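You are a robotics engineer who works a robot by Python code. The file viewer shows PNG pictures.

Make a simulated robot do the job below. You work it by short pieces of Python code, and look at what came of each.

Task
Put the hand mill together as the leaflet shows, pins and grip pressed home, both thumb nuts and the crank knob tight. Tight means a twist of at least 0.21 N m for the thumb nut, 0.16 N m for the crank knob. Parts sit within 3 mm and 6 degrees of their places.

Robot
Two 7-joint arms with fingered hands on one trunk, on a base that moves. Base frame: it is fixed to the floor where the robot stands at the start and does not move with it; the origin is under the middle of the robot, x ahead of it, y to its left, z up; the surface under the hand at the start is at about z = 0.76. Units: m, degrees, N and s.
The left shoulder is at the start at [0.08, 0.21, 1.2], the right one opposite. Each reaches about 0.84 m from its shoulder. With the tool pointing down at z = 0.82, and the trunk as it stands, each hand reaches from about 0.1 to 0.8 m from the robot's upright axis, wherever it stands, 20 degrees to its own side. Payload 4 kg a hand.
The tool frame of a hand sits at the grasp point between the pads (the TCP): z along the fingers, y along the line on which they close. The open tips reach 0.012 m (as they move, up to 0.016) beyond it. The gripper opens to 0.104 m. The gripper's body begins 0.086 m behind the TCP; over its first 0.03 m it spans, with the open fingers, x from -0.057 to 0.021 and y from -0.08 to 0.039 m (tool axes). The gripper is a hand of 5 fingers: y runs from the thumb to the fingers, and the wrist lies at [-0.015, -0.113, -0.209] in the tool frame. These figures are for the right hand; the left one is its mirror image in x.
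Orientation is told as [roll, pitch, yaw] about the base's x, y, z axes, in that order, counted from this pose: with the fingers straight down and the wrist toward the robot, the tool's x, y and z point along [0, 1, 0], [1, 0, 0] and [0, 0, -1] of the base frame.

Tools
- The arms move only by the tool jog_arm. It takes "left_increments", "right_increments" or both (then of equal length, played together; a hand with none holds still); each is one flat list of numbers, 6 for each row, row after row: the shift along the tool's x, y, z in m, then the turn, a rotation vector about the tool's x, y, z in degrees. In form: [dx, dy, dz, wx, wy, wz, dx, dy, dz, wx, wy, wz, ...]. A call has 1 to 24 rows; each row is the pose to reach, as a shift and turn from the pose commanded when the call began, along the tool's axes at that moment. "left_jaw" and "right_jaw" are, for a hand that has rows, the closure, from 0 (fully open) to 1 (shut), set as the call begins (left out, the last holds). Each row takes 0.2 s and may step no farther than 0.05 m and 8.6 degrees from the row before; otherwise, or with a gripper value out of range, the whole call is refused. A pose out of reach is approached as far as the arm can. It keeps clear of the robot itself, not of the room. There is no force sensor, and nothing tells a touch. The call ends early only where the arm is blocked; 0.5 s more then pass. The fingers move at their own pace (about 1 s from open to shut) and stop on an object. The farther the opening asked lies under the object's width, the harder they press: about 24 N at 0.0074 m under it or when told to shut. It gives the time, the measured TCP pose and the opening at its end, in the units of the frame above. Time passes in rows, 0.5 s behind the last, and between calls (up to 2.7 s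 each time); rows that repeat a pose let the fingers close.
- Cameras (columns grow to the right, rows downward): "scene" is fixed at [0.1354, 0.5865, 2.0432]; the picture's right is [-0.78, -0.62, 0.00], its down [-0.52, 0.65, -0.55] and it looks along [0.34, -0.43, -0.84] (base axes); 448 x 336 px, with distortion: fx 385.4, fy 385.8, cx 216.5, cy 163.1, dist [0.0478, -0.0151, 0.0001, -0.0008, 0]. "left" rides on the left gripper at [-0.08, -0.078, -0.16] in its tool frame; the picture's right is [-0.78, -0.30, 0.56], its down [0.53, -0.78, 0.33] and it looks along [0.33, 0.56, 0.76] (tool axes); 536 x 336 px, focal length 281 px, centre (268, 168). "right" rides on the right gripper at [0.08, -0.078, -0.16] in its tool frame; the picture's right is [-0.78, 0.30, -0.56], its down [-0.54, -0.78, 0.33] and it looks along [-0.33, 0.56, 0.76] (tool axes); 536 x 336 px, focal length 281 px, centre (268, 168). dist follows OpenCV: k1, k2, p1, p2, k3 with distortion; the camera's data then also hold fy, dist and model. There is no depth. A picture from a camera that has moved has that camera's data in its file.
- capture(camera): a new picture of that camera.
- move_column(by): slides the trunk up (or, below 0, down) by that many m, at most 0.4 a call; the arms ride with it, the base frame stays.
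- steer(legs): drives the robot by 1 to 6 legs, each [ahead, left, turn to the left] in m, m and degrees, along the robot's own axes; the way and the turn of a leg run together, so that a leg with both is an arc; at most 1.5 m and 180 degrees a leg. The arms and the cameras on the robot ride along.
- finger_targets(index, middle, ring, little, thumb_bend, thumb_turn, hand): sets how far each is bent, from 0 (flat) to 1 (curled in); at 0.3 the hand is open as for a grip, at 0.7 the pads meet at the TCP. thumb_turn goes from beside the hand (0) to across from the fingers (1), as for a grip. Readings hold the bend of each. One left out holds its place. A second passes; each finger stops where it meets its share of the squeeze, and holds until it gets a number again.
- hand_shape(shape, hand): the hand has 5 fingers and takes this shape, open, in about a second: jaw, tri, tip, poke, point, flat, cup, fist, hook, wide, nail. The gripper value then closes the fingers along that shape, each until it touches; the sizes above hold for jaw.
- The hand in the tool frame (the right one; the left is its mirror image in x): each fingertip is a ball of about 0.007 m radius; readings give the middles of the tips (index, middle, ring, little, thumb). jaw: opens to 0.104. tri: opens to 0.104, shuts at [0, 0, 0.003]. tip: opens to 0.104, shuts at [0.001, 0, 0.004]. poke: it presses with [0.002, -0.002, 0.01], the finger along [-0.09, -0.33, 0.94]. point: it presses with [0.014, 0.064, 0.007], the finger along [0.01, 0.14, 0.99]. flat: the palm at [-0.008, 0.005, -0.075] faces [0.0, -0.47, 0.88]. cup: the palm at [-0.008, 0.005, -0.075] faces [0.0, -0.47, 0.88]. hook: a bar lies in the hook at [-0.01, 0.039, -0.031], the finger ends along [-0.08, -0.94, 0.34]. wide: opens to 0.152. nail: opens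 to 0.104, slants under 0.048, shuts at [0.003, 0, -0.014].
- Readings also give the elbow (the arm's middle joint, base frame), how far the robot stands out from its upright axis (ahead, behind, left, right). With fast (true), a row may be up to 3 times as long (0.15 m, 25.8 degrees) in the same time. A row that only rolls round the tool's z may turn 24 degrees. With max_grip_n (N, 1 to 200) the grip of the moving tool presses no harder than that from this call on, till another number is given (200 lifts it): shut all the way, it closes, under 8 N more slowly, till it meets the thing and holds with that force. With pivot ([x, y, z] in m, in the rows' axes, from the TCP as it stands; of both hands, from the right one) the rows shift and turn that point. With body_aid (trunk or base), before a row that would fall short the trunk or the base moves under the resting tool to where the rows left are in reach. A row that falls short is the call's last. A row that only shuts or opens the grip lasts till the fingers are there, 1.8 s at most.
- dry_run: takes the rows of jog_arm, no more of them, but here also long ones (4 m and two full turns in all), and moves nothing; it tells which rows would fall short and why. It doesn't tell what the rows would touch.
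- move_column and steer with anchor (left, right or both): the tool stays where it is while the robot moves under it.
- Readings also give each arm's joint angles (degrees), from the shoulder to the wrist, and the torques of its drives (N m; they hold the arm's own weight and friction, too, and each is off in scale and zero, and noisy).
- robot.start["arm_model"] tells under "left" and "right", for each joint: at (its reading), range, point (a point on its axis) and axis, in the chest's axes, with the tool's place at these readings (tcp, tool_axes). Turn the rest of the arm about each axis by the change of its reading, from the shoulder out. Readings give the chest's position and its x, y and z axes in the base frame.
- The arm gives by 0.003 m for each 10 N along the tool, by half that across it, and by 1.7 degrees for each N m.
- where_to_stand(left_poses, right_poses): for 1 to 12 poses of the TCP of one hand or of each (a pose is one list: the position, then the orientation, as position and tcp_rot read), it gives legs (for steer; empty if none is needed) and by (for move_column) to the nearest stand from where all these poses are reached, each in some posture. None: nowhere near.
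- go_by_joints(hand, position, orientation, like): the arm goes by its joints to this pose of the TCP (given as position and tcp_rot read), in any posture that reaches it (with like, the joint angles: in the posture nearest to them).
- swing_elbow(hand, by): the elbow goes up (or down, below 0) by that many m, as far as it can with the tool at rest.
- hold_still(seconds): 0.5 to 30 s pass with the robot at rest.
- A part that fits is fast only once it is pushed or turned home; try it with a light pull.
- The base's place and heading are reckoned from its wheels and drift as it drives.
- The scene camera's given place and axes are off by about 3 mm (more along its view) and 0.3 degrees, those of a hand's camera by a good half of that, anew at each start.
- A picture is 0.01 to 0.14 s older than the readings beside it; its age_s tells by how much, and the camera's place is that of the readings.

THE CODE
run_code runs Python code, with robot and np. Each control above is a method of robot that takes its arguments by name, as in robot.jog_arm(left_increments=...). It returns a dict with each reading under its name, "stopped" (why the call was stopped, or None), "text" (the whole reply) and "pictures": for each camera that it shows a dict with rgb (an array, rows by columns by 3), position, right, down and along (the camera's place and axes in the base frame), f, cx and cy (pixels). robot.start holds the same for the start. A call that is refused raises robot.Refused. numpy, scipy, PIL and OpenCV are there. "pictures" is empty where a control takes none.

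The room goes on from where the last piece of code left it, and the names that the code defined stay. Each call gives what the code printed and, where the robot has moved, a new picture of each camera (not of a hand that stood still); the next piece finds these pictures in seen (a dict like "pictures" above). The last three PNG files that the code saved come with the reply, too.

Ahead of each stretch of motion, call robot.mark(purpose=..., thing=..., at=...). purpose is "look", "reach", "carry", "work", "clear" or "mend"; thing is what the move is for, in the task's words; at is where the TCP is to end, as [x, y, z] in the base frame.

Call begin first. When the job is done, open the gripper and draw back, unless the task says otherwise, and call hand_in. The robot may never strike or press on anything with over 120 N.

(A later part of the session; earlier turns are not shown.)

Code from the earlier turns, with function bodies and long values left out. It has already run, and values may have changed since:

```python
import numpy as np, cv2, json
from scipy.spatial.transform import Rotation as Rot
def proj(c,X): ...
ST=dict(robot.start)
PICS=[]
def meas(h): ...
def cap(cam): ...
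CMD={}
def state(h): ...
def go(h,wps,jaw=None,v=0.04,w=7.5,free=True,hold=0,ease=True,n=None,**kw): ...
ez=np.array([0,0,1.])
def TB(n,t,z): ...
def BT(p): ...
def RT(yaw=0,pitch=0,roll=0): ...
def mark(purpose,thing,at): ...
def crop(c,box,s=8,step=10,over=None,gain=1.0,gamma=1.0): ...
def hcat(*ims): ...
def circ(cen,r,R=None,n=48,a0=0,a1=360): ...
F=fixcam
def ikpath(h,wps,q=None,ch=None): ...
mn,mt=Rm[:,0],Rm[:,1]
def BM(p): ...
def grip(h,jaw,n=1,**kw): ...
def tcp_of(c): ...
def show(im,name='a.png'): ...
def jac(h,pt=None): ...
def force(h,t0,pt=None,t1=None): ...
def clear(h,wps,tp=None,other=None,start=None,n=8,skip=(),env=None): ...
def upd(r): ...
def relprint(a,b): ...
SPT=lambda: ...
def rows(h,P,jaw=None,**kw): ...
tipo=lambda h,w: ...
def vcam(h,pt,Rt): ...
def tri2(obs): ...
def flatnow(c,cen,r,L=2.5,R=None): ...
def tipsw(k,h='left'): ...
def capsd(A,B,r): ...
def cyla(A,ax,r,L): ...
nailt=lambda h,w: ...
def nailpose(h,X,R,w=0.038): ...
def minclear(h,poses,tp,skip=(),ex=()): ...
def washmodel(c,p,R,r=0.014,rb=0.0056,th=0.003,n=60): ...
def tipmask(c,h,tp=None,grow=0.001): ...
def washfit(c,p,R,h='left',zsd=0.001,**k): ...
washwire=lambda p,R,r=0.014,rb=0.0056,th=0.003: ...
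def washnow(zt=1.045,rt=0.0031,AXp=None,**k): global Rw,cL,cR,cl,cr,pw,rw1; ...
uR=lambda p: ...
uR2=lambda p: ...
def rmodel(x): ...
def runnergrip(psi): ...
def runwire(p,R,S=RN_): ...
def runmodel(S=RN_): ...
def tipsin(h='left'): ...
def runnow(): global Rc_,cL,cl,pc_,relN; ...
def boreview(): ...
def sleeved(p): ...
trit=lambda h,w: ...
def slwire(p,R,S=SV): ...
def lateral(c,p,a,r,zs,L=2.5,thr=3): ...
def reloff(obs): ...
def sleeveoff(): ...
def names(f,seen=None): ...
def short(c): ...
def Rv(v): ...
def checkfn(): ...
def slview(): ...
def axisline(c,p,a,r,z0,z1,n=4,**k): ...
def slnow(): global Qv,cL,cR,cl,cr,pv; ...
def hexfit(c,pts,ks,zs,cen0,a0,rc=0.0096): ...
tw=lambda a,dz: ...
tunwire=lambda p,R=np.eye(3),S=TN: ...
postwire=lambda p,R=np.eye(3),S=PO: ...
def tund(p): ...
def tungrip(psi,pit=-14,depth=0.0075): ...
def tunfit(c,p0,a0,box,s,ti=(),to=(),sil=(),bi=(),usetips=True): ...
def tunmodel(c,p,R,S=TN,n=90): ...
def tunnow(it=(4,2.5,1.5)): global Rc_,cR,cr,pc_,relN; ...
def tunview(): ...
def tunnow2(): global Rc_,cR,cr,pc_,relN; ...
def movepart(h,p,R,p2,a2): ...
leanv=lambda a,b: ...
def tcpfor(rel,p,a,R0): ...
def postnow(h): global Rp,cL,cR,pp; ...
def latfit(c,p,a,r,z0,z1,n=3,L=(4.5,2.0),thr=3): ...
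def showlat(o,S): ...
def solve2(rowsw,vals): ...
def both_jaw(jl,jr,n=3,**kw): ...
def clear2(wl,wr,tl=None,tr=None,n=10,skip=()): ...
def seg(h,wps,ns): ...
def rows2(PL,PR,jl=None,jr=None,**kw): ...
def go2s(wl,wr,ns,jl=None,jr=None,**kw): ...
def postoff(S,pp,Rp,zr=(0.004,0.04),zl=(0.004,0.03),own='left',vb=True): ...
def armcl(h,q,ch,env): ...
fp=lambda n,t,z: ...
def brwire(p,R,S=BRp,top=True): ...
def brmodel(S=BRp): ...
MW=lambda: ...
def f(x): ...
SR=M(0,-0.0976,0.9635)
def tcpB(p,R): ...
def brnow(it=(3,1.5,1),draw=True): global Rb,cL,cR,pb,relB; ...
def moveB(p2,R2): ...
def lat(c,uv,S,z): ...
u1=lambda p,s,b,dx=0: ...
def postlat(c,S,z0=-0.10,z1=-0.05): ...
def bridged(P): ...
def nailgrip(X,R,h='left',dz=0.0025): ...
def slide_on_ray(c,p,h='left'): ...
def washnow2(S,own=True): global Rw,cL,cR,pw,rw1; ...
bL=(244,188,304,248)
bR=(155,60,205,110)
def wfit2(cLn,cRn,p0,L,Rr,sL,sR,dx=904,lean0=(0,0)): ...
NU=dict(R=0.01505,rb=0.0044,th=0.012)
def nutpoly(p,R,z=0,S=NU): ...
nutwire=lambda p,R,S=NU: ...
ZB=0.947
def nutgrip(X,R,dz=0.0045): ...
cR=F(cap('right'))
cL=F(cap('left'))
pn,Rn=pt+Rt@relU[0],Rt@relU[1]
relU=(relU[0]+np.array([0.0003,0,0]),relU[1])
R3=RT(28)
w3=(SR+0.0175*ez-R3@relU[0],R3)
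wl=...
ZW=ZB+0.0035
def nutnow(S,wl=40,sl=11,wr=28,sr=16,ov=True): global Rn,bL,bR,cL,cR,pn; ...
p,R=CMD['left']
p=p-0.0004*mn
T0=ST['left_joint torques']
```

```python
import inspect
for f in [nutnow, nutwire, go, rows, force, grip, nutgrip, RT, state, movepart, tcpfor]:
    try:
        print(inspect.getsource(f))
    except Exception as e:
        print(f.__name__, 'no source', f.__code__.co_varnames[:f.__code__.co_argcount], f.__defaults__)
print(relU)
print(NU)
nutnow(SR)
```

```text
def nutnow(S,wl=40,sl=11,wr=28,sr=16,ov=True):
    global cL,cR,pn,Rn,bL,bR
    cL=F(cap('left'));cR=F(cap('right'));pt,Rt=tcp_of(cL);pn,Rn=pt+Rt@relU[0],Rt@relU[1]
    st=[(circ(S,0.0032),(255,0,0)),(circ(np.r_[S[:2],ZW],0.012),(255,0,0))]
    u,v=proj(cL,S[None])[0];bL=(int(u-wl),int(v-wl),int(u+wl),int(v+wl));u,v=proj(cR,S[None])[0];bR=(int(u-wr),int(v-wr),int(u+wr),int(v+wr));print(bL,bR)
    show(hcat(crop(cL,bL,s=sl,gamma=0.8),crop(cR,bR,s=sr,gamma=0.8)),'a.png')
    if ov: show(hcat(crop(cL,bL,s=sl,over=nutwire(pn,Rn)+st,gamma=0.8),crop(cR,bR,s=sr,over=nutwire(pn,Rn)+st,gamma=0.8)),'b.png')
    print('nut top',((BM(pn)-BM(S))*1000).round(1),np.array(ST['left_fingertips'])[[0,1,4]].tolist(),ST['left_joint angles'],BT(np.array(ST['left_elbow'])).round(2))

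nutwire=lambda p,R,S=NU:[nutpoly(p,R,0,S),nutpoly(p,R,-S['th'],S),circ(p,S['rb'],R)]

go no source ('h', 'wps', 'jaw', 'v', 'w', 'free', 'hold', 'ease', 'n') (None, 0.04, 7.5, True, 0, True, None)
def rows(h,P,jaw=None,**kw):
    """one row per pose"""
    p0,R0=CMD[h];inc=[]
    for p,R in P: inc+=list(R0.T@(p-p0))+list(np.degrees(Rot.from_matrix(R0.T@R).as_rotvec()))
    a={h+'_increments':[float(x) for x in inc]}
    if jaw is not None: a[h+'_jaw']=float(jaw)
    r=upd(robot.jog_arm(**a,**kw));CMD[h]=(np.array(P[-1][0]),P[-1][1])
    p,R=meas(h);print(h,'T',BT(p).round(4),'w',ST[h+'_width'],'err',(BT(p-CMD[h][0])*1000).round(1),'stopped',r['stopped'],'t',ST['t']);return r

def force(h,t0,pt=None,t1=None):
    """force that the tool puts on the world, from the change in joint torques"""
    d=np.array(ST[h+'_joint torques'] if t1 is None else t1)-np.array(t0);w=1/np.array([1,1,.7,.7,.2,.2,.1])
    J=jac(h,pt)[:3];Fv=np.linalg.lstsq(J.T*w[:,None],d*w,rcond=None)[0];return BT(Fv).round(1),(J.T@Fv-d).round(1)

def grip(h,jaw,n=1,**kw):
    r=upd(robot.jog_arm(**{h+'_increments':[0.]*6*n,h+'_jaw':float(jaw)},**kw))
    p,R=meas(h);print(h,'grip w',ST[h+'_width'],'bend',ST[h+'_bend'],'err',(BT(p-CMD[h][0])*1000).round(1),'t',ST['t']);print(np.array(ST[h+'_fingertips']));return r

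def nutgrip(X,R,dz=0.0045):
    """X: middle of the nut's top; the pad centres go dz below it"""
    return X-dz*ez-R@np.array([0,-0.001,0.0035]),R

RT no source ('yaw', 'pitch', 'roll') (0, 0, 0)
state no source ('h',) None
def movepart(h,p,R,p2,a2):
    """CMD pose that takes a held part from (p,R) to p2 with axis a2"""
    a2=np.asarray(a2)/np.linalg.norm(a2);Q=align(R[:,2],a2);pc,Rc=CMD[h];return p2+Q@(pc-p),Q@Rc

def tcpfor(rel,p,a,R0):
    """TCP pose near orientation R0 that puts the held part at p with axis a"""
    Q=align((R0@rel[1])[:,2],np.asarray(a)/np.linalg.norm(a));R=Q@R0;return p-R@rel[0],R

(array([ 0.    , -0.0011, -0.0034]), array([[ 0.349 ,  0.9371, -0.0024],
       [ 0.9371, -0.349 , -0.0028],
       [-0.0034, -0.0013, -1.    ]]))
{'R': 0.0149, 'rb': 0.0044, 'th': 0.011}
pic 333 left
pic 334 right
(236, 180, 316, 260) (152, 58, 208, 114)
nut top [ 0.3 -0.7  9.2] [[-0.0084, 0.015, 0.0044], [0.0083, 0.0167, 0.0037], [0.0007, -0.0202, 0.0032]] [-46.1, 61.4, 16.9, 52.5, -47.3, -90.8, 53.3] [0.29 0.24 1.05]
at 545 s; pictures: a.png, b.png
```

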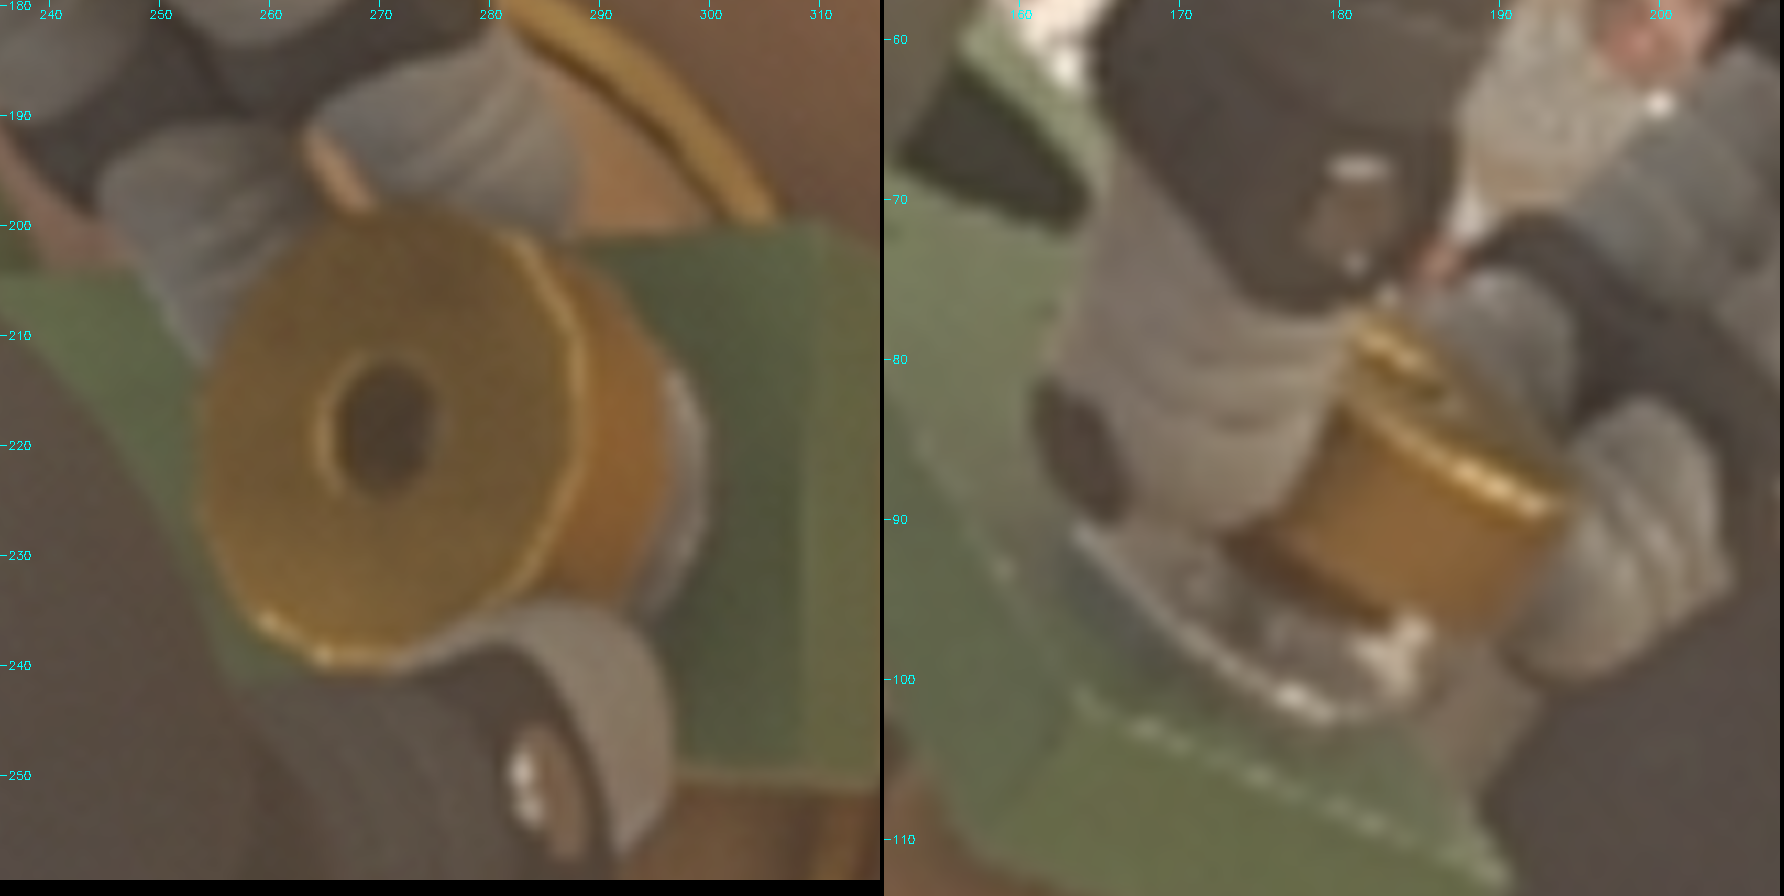

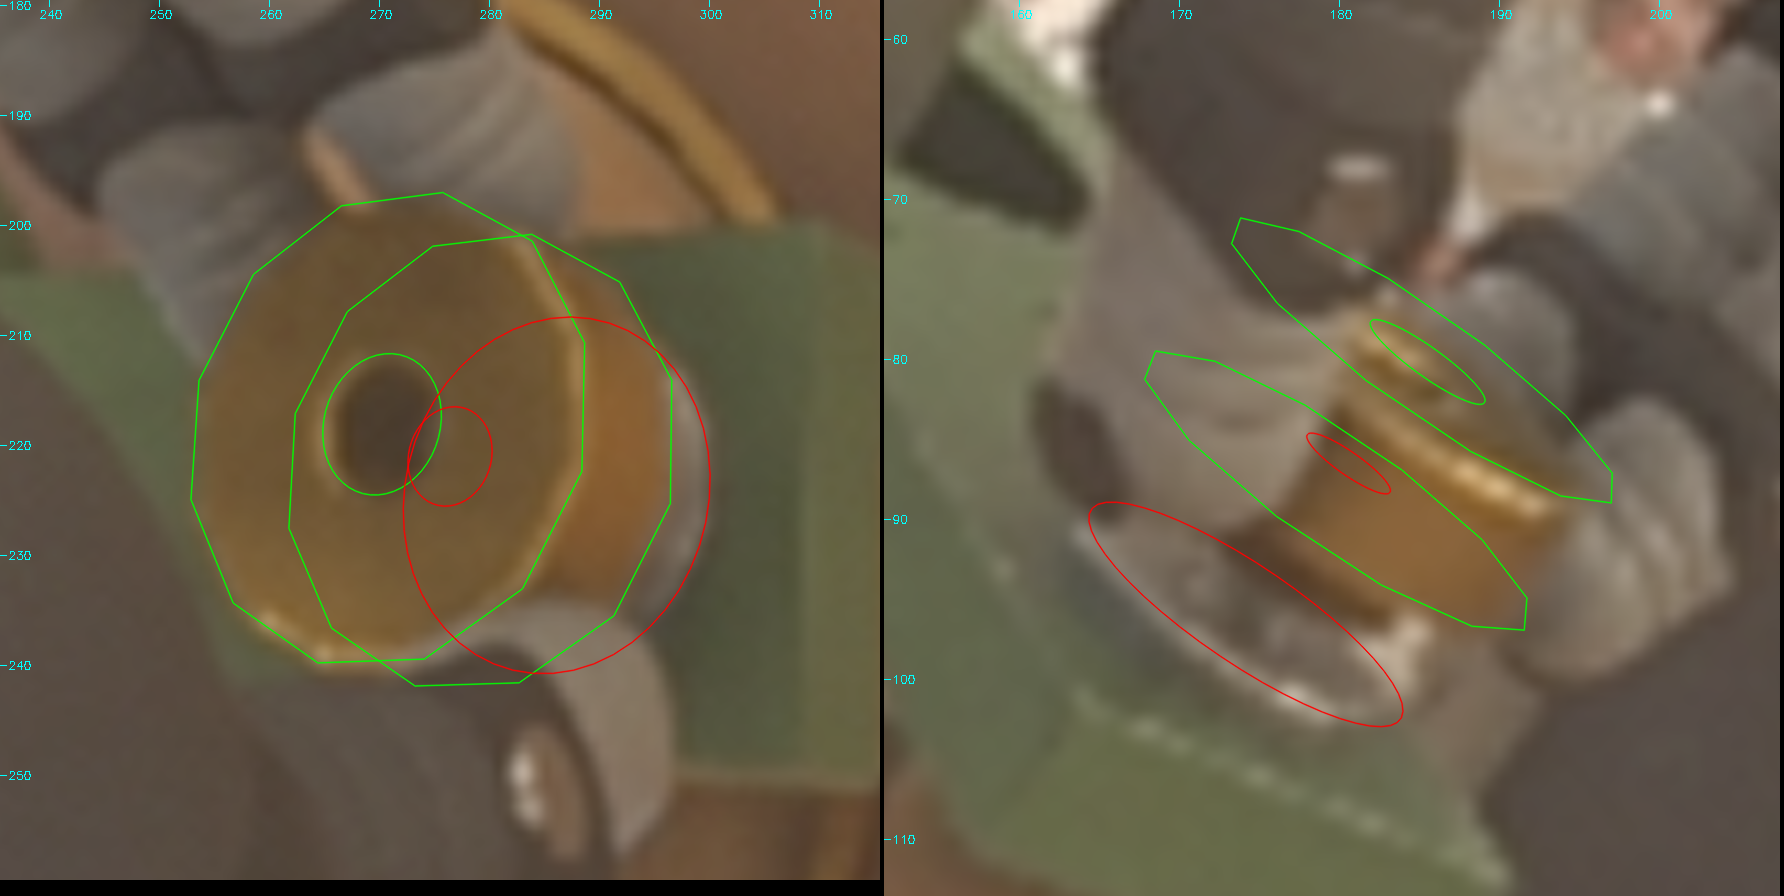

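```python
print(force('left',T0), BT(CMD['left'][0]), BT(meas('left')[0]))
p0,R0=CMD['left']
mark('carry','thumb nut',p0-0.003*ez)
rows('left',[(p0-0.0015*ez,R0),(p0-0.003*ez,R0)])
print(force('left',T0))
nutnow(SR)
```

```text
(array([ 0.5,  1.4, -0.8]), array([-0.4,  0.6,  0.3, -0.6, -0.1, -0. ,  0. ])) [0.6305 0.1436 0.9694] [0.6309 0.143  0.9695]
left T [0.6308 0.1432 0.969 ] w 0.0205 err [ 0.3 -0.3  2.6] stopped None t 545.9
(array([-0.2,  0.9, -4.7]), array([-0. ,  0.8,  0.7, -0.3,  0. ,  0. , -0.1]))
pic 335 left
pic 336 right
(236, 181, 316, 261) (152, 59, 208, 115)
nut top [ 0.5 -0.1  9. ] [[-0.0084, 0.015, 0.0044], [0.0083, 0.0167, 0.0037], [0.0001, -0.0202, 0.0034]] [-46.1, 61.2, 16.9, 52.5, -47.3, -90.5, 53.5] [0.29 0.24 1.05]
at 546 s; pictures: scene, a.png, b.png
```

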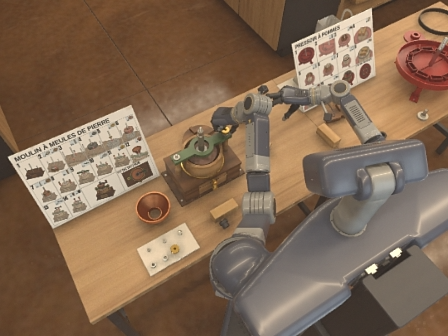

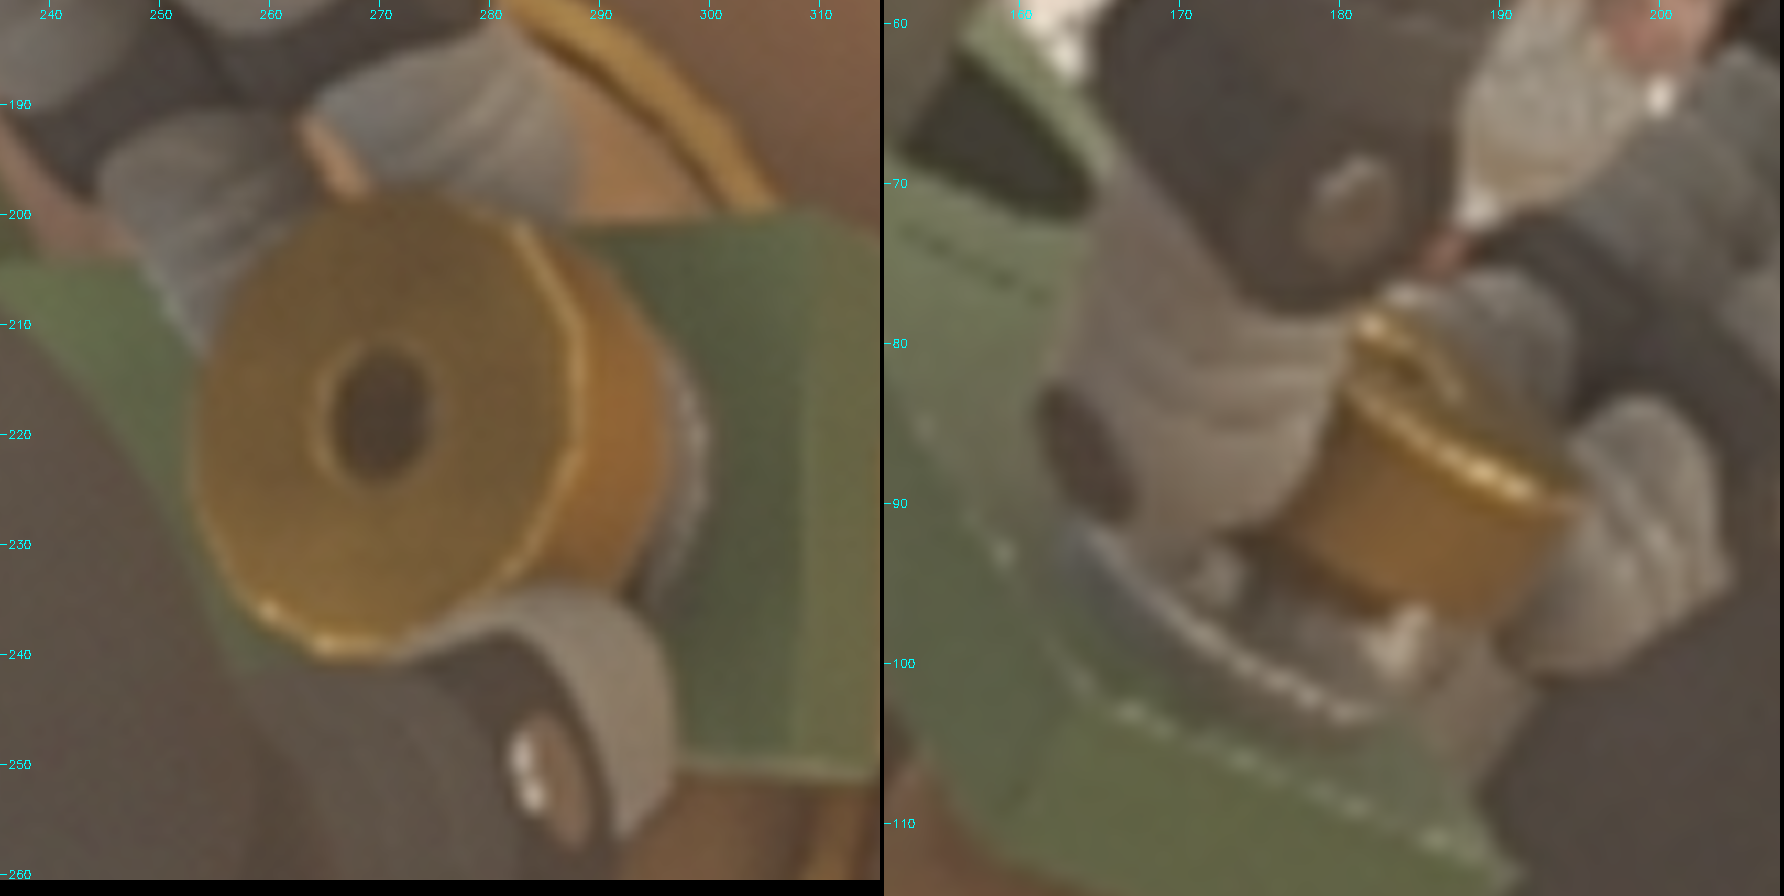

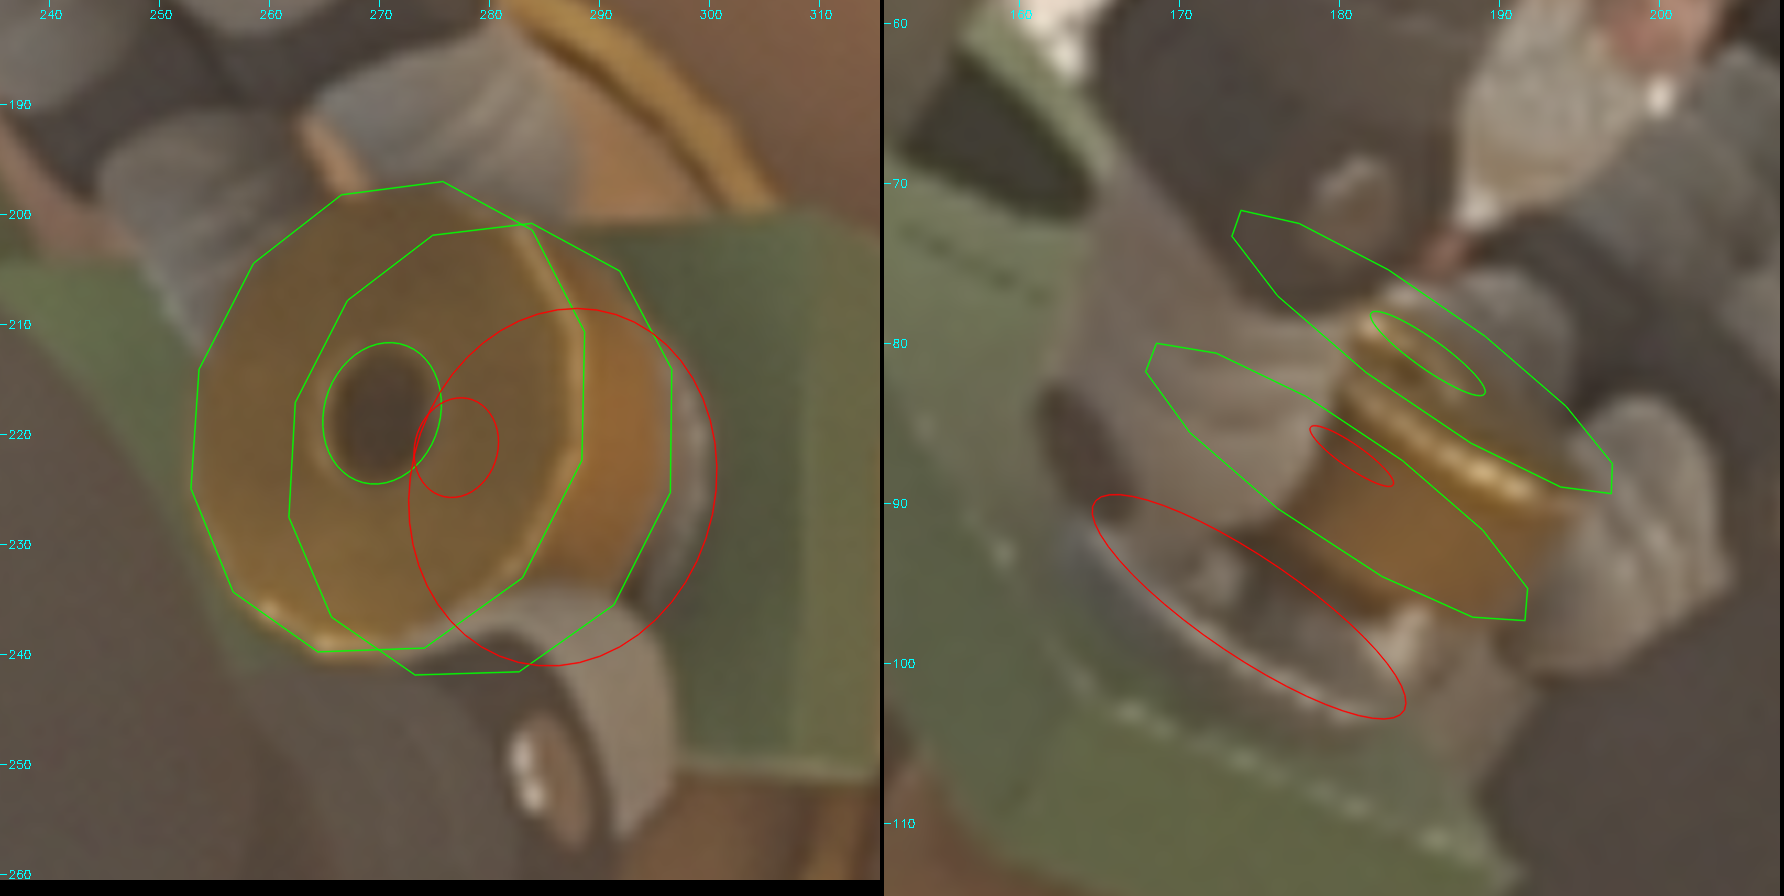

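```python
print(jac('left').shape)
def yawof(R):
    y=BT(R[:,1]);return np.degrees(np.arctan2(y[1],y[0]))
print(yawof(CMD['left'][1]),yawof(RT(28)),CMD['left'][1][:,2])
def roll(h,deg,piv=(0,-0.0011,0),step=16,dz=0.0,jaw=None,hold=0,**kw):
    """turn about the tool's z through the pivot (deg>0: clockwise from above), easing in and out"""
    p0,R0=CMD[h];n=max(1,int(np.ceil(abs(deg)/step)));piv=np.array(piv,float)
    if n>=4:
        wts=np.ones(n+1);wts[0]=wts[-1]=0.5;fr=np.cumsum(wts)/wts.sum()
    else: fr=np.arange(1,n+1)/n
    fr=list(fr)+[1.0]*hold
    inc=[]
    for f in fr: inc+=[0,0,dz*f,0,0,deg*f]
    a={h+'_increments':[float(x) for x in inc],'pivot':[float(x) for x in piv]}
    if jaw is not None: a[h+'_jaw']=float(jaw)
    r=upd(robot.jog_arm(**a,**kw))
    R=R0@Rot.from_rotvec([0,0,np.radians(deg)]).as_matrix();p=p0+R0@(piv+[0,0,dz])-R@piv;CMD[h]=(p,R)
    pm,Rm=meas(h);print(h,'T',BT(pm).round(4),'yaw',round(yawof(Rm),1),'cmd',round(yawof(R),1),'w',ST[h+'_width'],'err',(BT(pm-p)*1000).round(1),'stopped',r['stopped'],'t',ST['t'],'tq',ST[h+'_joint torques']);return r
p0,R0=CMD['left']
inc=[]
for d in np.linspace(0,118,9)[1:]: inc+=[0,0,0,0,0,float(d)]
print(robot.dry_run(left_increments=inc)['text'][:600])
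```

```text
(6, 7)
28.008230243711147 27.999999999999996 [-0.0001  0.0002 -1.    ]
every row is in reach
left fingertips at the last pose, as now bent (base frame): [[0.628, -0.104, 0.962], [0.645, -0.111, 0.962], [0.667, -0.098, 1.031], [0.679, -0.1, 1.036], [0.649, -0.074, 0.963]]
at 546 s; pictures: scene
```

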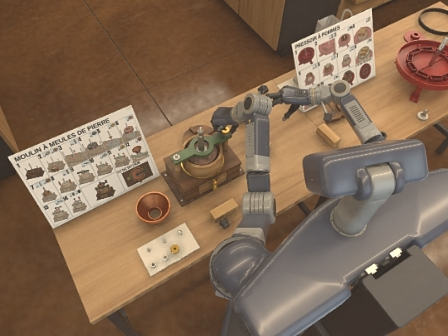

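```python
mark('work','thumb nut',CMD['left'][0])
print(ST['left_joint torques'])
try:
    roll('left',118)
except robot.Refused as e:
    print('refused',e)
nutnow(SR)
```

```text
[-0.36, 14.68, -1.76, 3.13, -0.5, -0.11, 0.02]
left T [0.6288 0.1416 0.969 ] yaw -89.7 cmd -90.0 w 0.0209 err [-0.7 -0.3  2.6] stopped None t 548.1 tq [0.17, 17.18, -1.1, 3.32, 0.3, 0.45, -0.17]
pic 337 left
pic 338 right
(235, 181, 315, 261) (152, 59, 208, 115)
nut top [-1.2 -0.5  8.2] [[-0.0084, 0.015, 0.0044], [0.0089, 0.0155, 0.0044], [-0.0005, -0.0212, 0.0026]] [-24.0, 68.9, 18.8, 37.2, 18.3, -93.9, -71.4] [0.36 0.31 1.09]
at 548 s; pictures: scene, left, a.png, b.png
```

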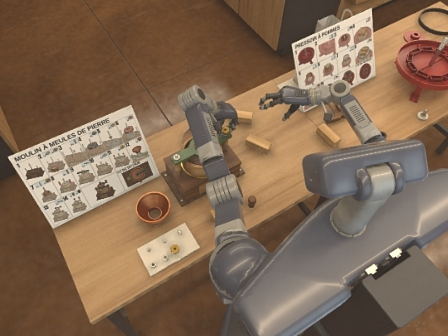

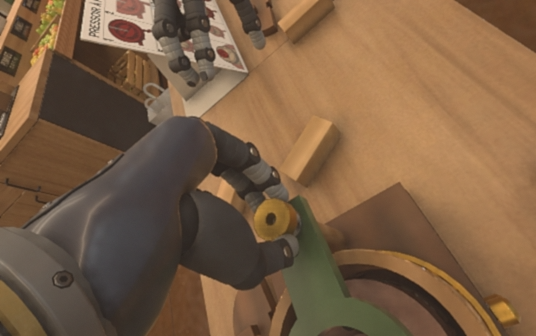

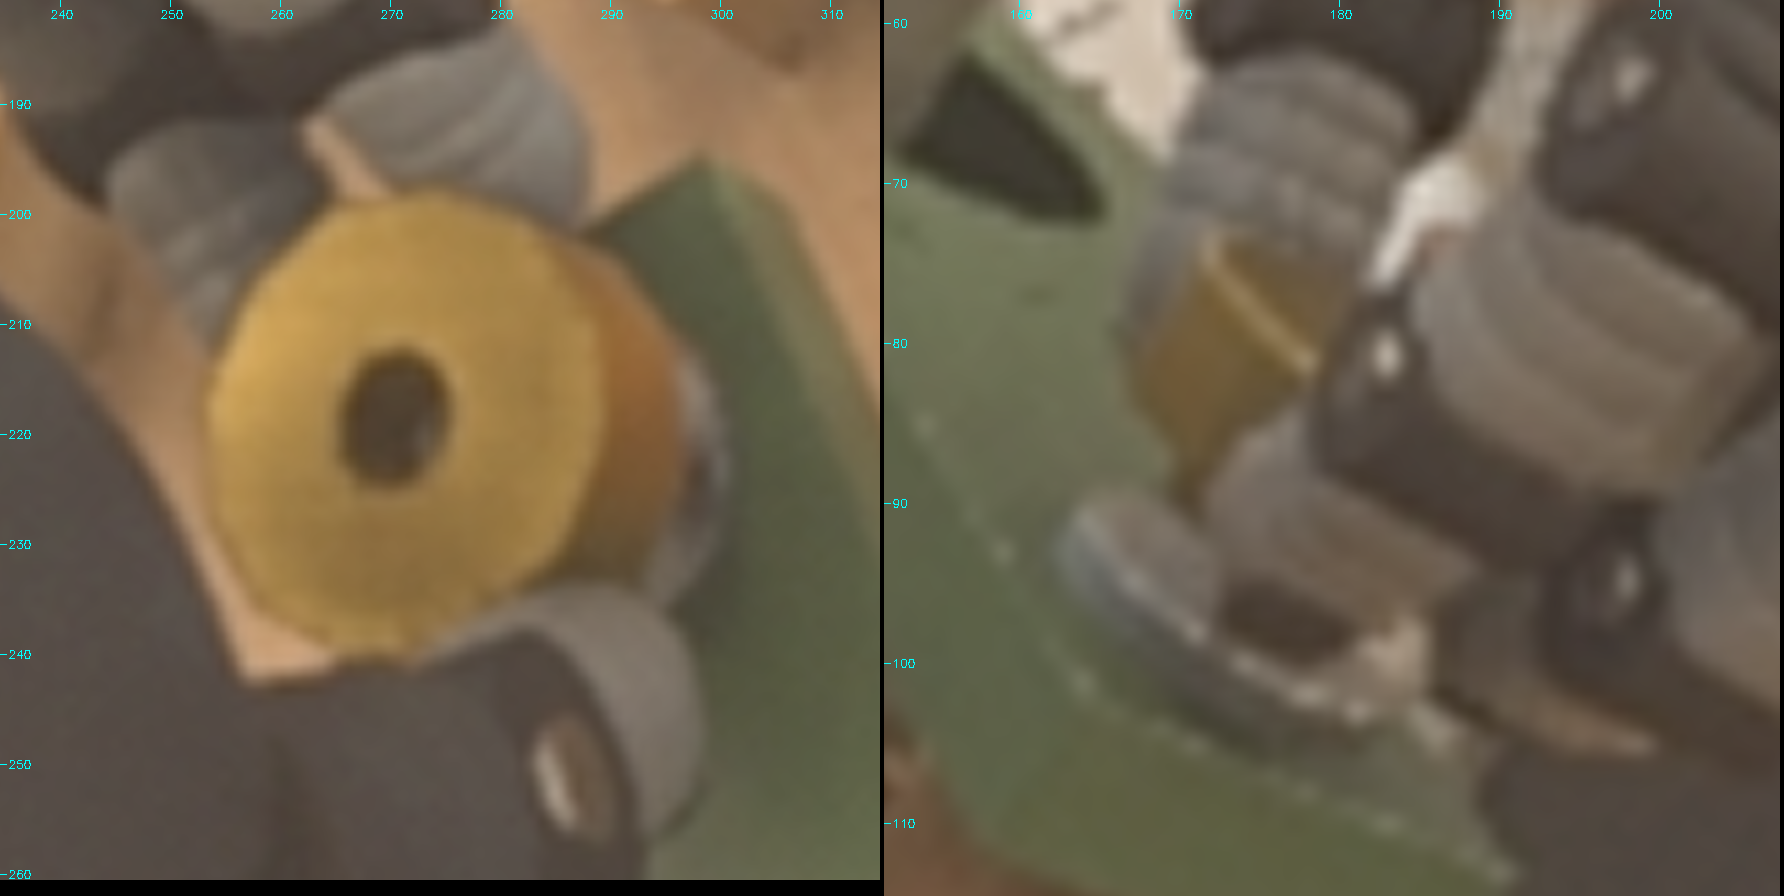

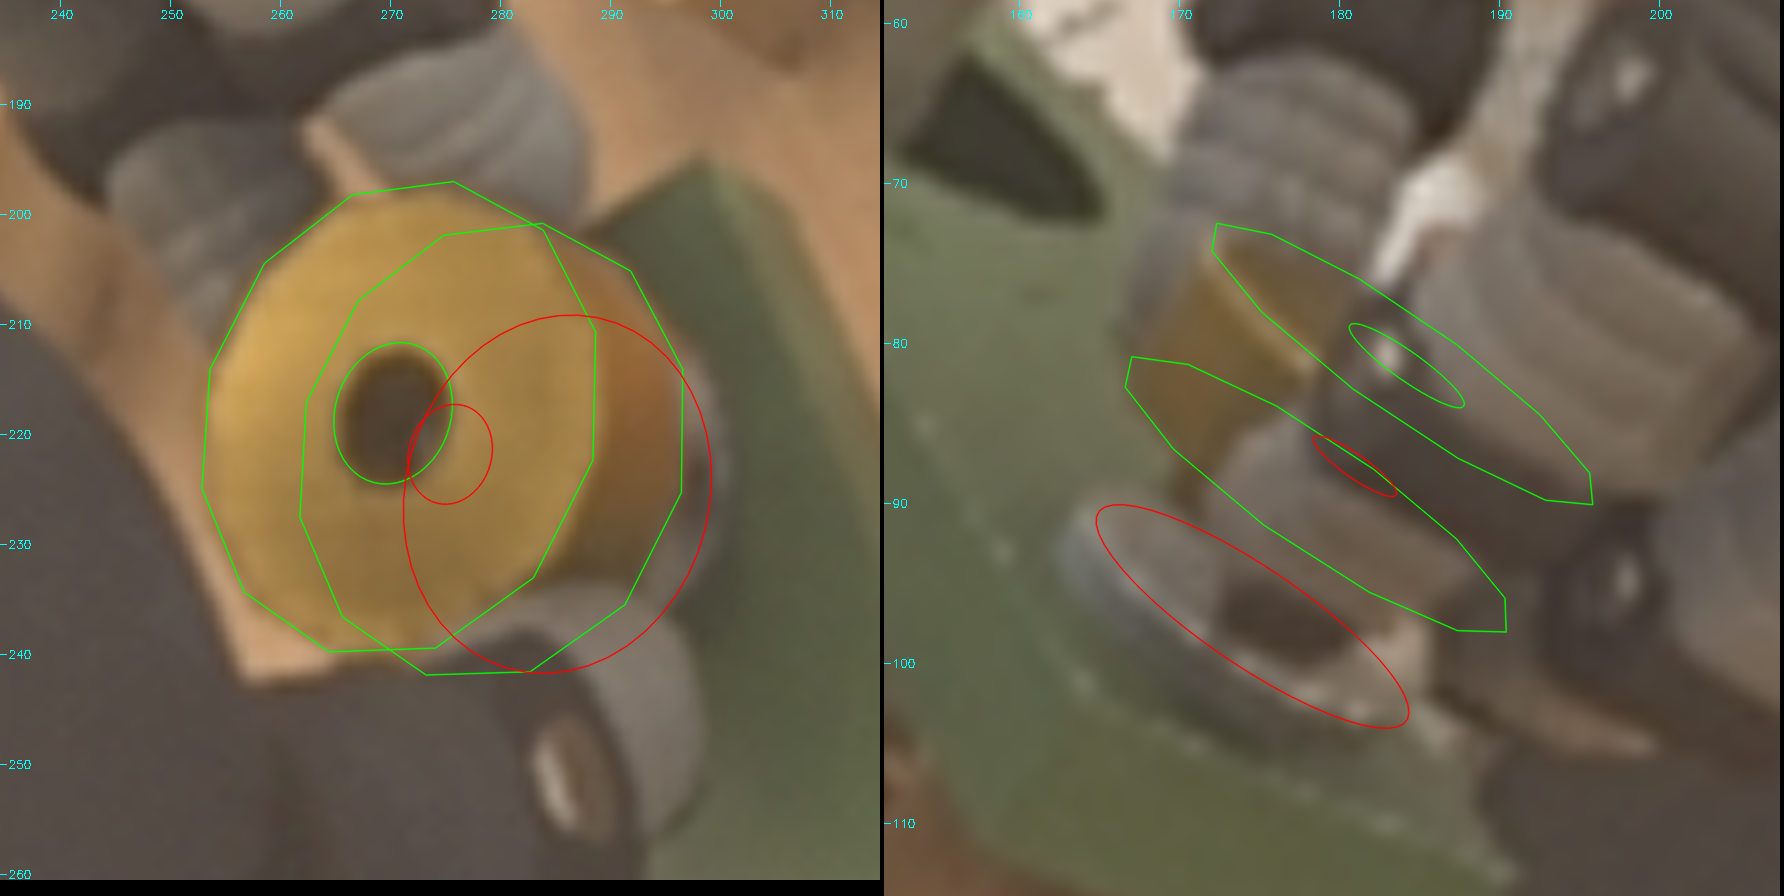

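```python
def roll(h,deg,piv=(0,-0.0011,0),step=20,dz=0.0,jaw=None,pre=0,dz0=0.0,hold=0,dxy=(0,0),**kw):
    """turn about the tool's z through the pivot (deg>0: clockwise from above), easing in and out; pre rows first let the fingers move"""
    p0,R0=CMD[h];n=max(1,int(np.ceil(abs(deg)/step)));piv=np.array(piv,float)
    if n>=4:
        wts=np.ones(n+1);wts[0]=wts[-1]=0.5;fr=np.cumsum(wts)/wts.sum()
    else: fr=np.arange(1,n+1)/n
    fr=list(fr)+[1.0]*hold
    sh=R0.T@TB(dxy[0],dxy[1],0.)-R0.T@TB(0,0,0.)
    inc=[sh[0],sh[1],dz0,0,0,0]*pre
    for f in fr: inc+=[sh[0],sh[1],dz0+dz*f,0,0,deg*f]
    a={h+'_increments':[float(x) for x in inc],'pivot':[float(x) for x in piv]}
    if jaw is not None: a[h+'_jaw']=float(jaw)
    r=upd(robot.jog_arm(**a,**kw))
    R=R0@Rot.from_rotvec([0,0,np.radians(deg)]).as_matrix();p=p0+R0@(piv+[sh[0],sh[1],dz+dz0])-R@piv;CMD[h]=(p,R)
    pm,Rm=meas(h);print(h,'T',BT(pm).round(4),'yaw',round(yawof(Rm),1),'cmd',round(yawof(R),1),'w',ST[h+'_width'],'err',(BT(pm-p)*1000).round(1),'stopped',r['stopped'],'t',ST['t'],'tq',ST[h+'_joint torques']);return r
mark('work','thumb nut',CMD['left'][0]+0.0015*ez)
try:
    roll('left',-130,jaw=0.70,pre=2,dz0=-0.0015)
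except robot.Refused as e:
    print('refused',e)
nutnow(SR)
```

```text
left T [0.6299 0.1441 0.9686] yaw 40.2 cmd 40.0 w 0.032 err [-0.4  0.3  0.7] stopped None t 550.6 tq [-0.3, 17.92, -1.81, 4.56, -0.71, 0.32, 0.01]
pic 339 left
pic 340 right
(236, 179, 316, 259) (152, 59, 208, 115)
nut top [-0.3  0.   7.2] [[-0.0088, 0.0229, 0.0043], [0.0086, 0.0222, 0.0033], [0.0002, -0.0238, 0.0029]] [-45.5, 65.6, 15.7, 43.3, -50.7, -94.8, 67.3] [0.29 0.24 1.07]
at 551 s; pictures: scene, left, a.png, b.png
```

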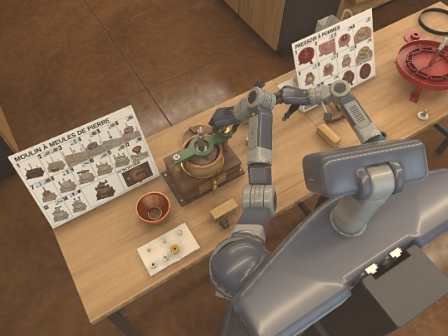

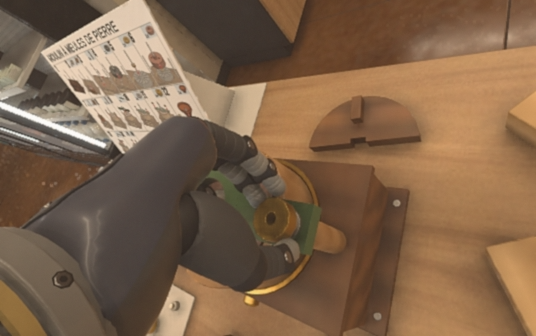

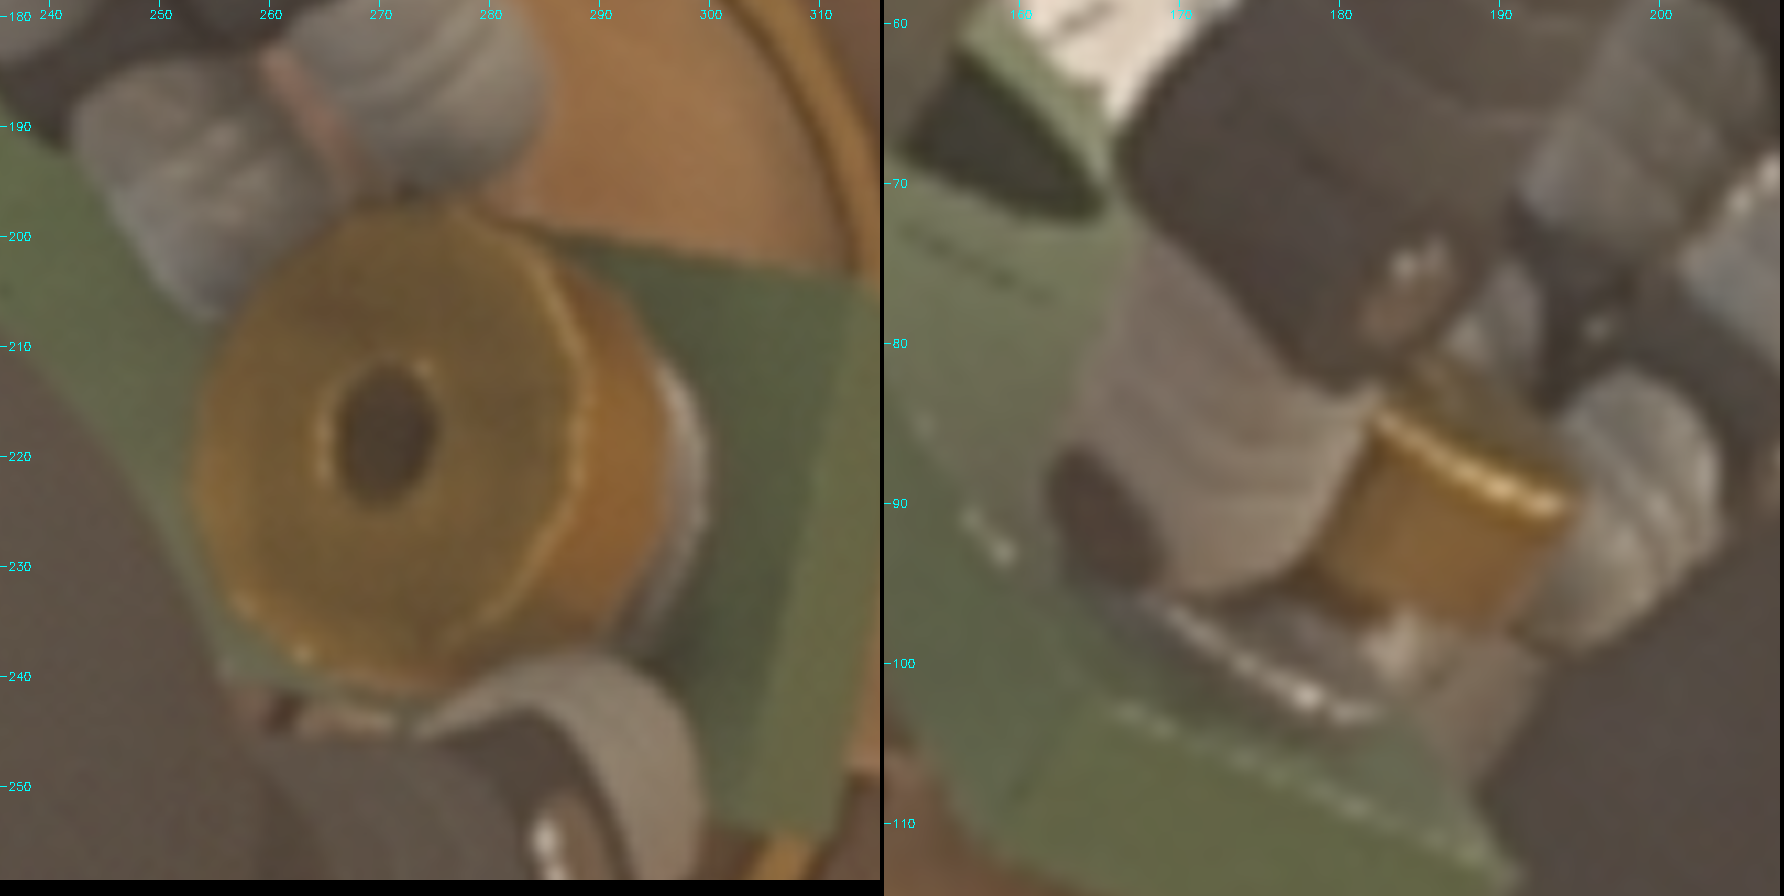

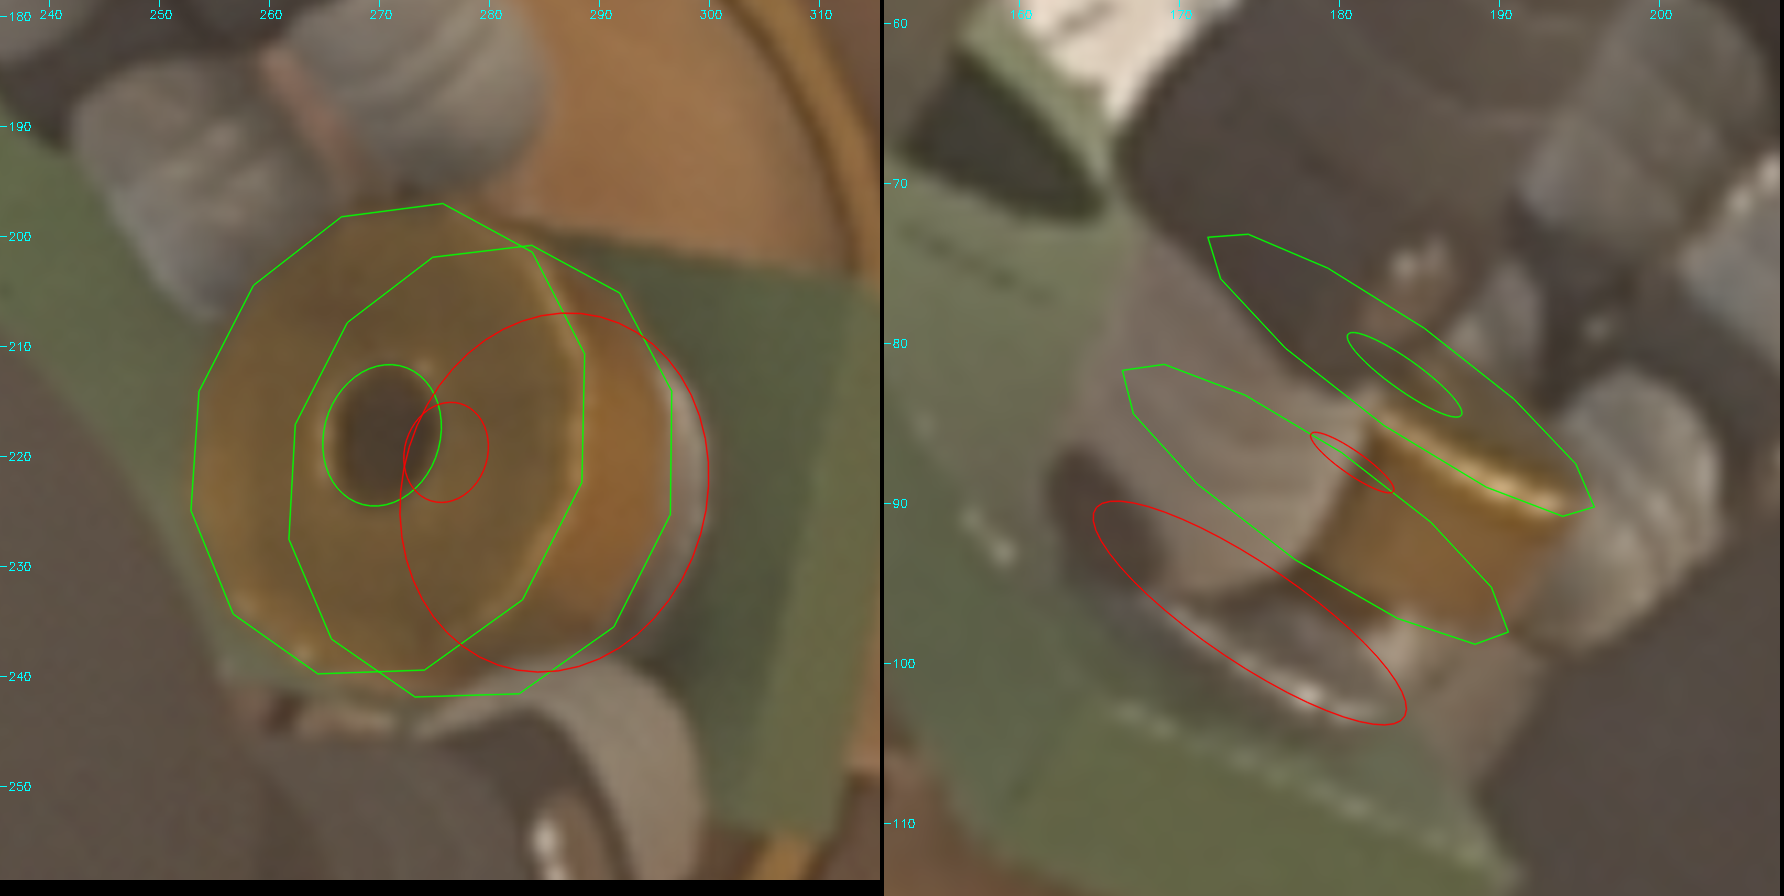

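```python
b=(160,68,204,112)
show(hcat(*[crop(PICS[i],b,s=14,gamma=0.8) for i in (334,336,340)]),'a.png')
from scipy.ndimage import map_coordinates
def prof(c,u0,v0,d,L=6):
    g=c['rgb'].astype(float).mean(2);s=np.arange(-L,L+.01,0.1)
    e=np.array([-d[1],d[0]])
    return s,np.mean([map_coordinates(g,[v0+d[1]*s+e[1]*k,u0+d[0]*s+e[0]*k],order=3) for k in (-2,-1,0,1,2)],0)
c=PICS[340];a,bb=proj(c,np.array([SR,SR-0.001*ez]));d=(bb-a);print(d,np.linalg.norm(d));pxmm=np.linalg.norm(d);dn=d/pxmm
for i in (334,336,340):
    s,g=prof(PICS[i],188,88,dn);k=g.argmax();s2,g2=prof(PICS[i],171,99,dn,3);k2=g2.argmax();print(i,s[k].round(2),g[k].round(0),'washer',s2[k2].round(2))
```

```text
[-0.4832  0.7369] 0.8811463391290562
334 -0.9 136.0 washer -1.2
336 -0.4 123.0 washer -1.0
340 -0.0 123.0 washer -1.0
at 551 s; pictures: a.png
```

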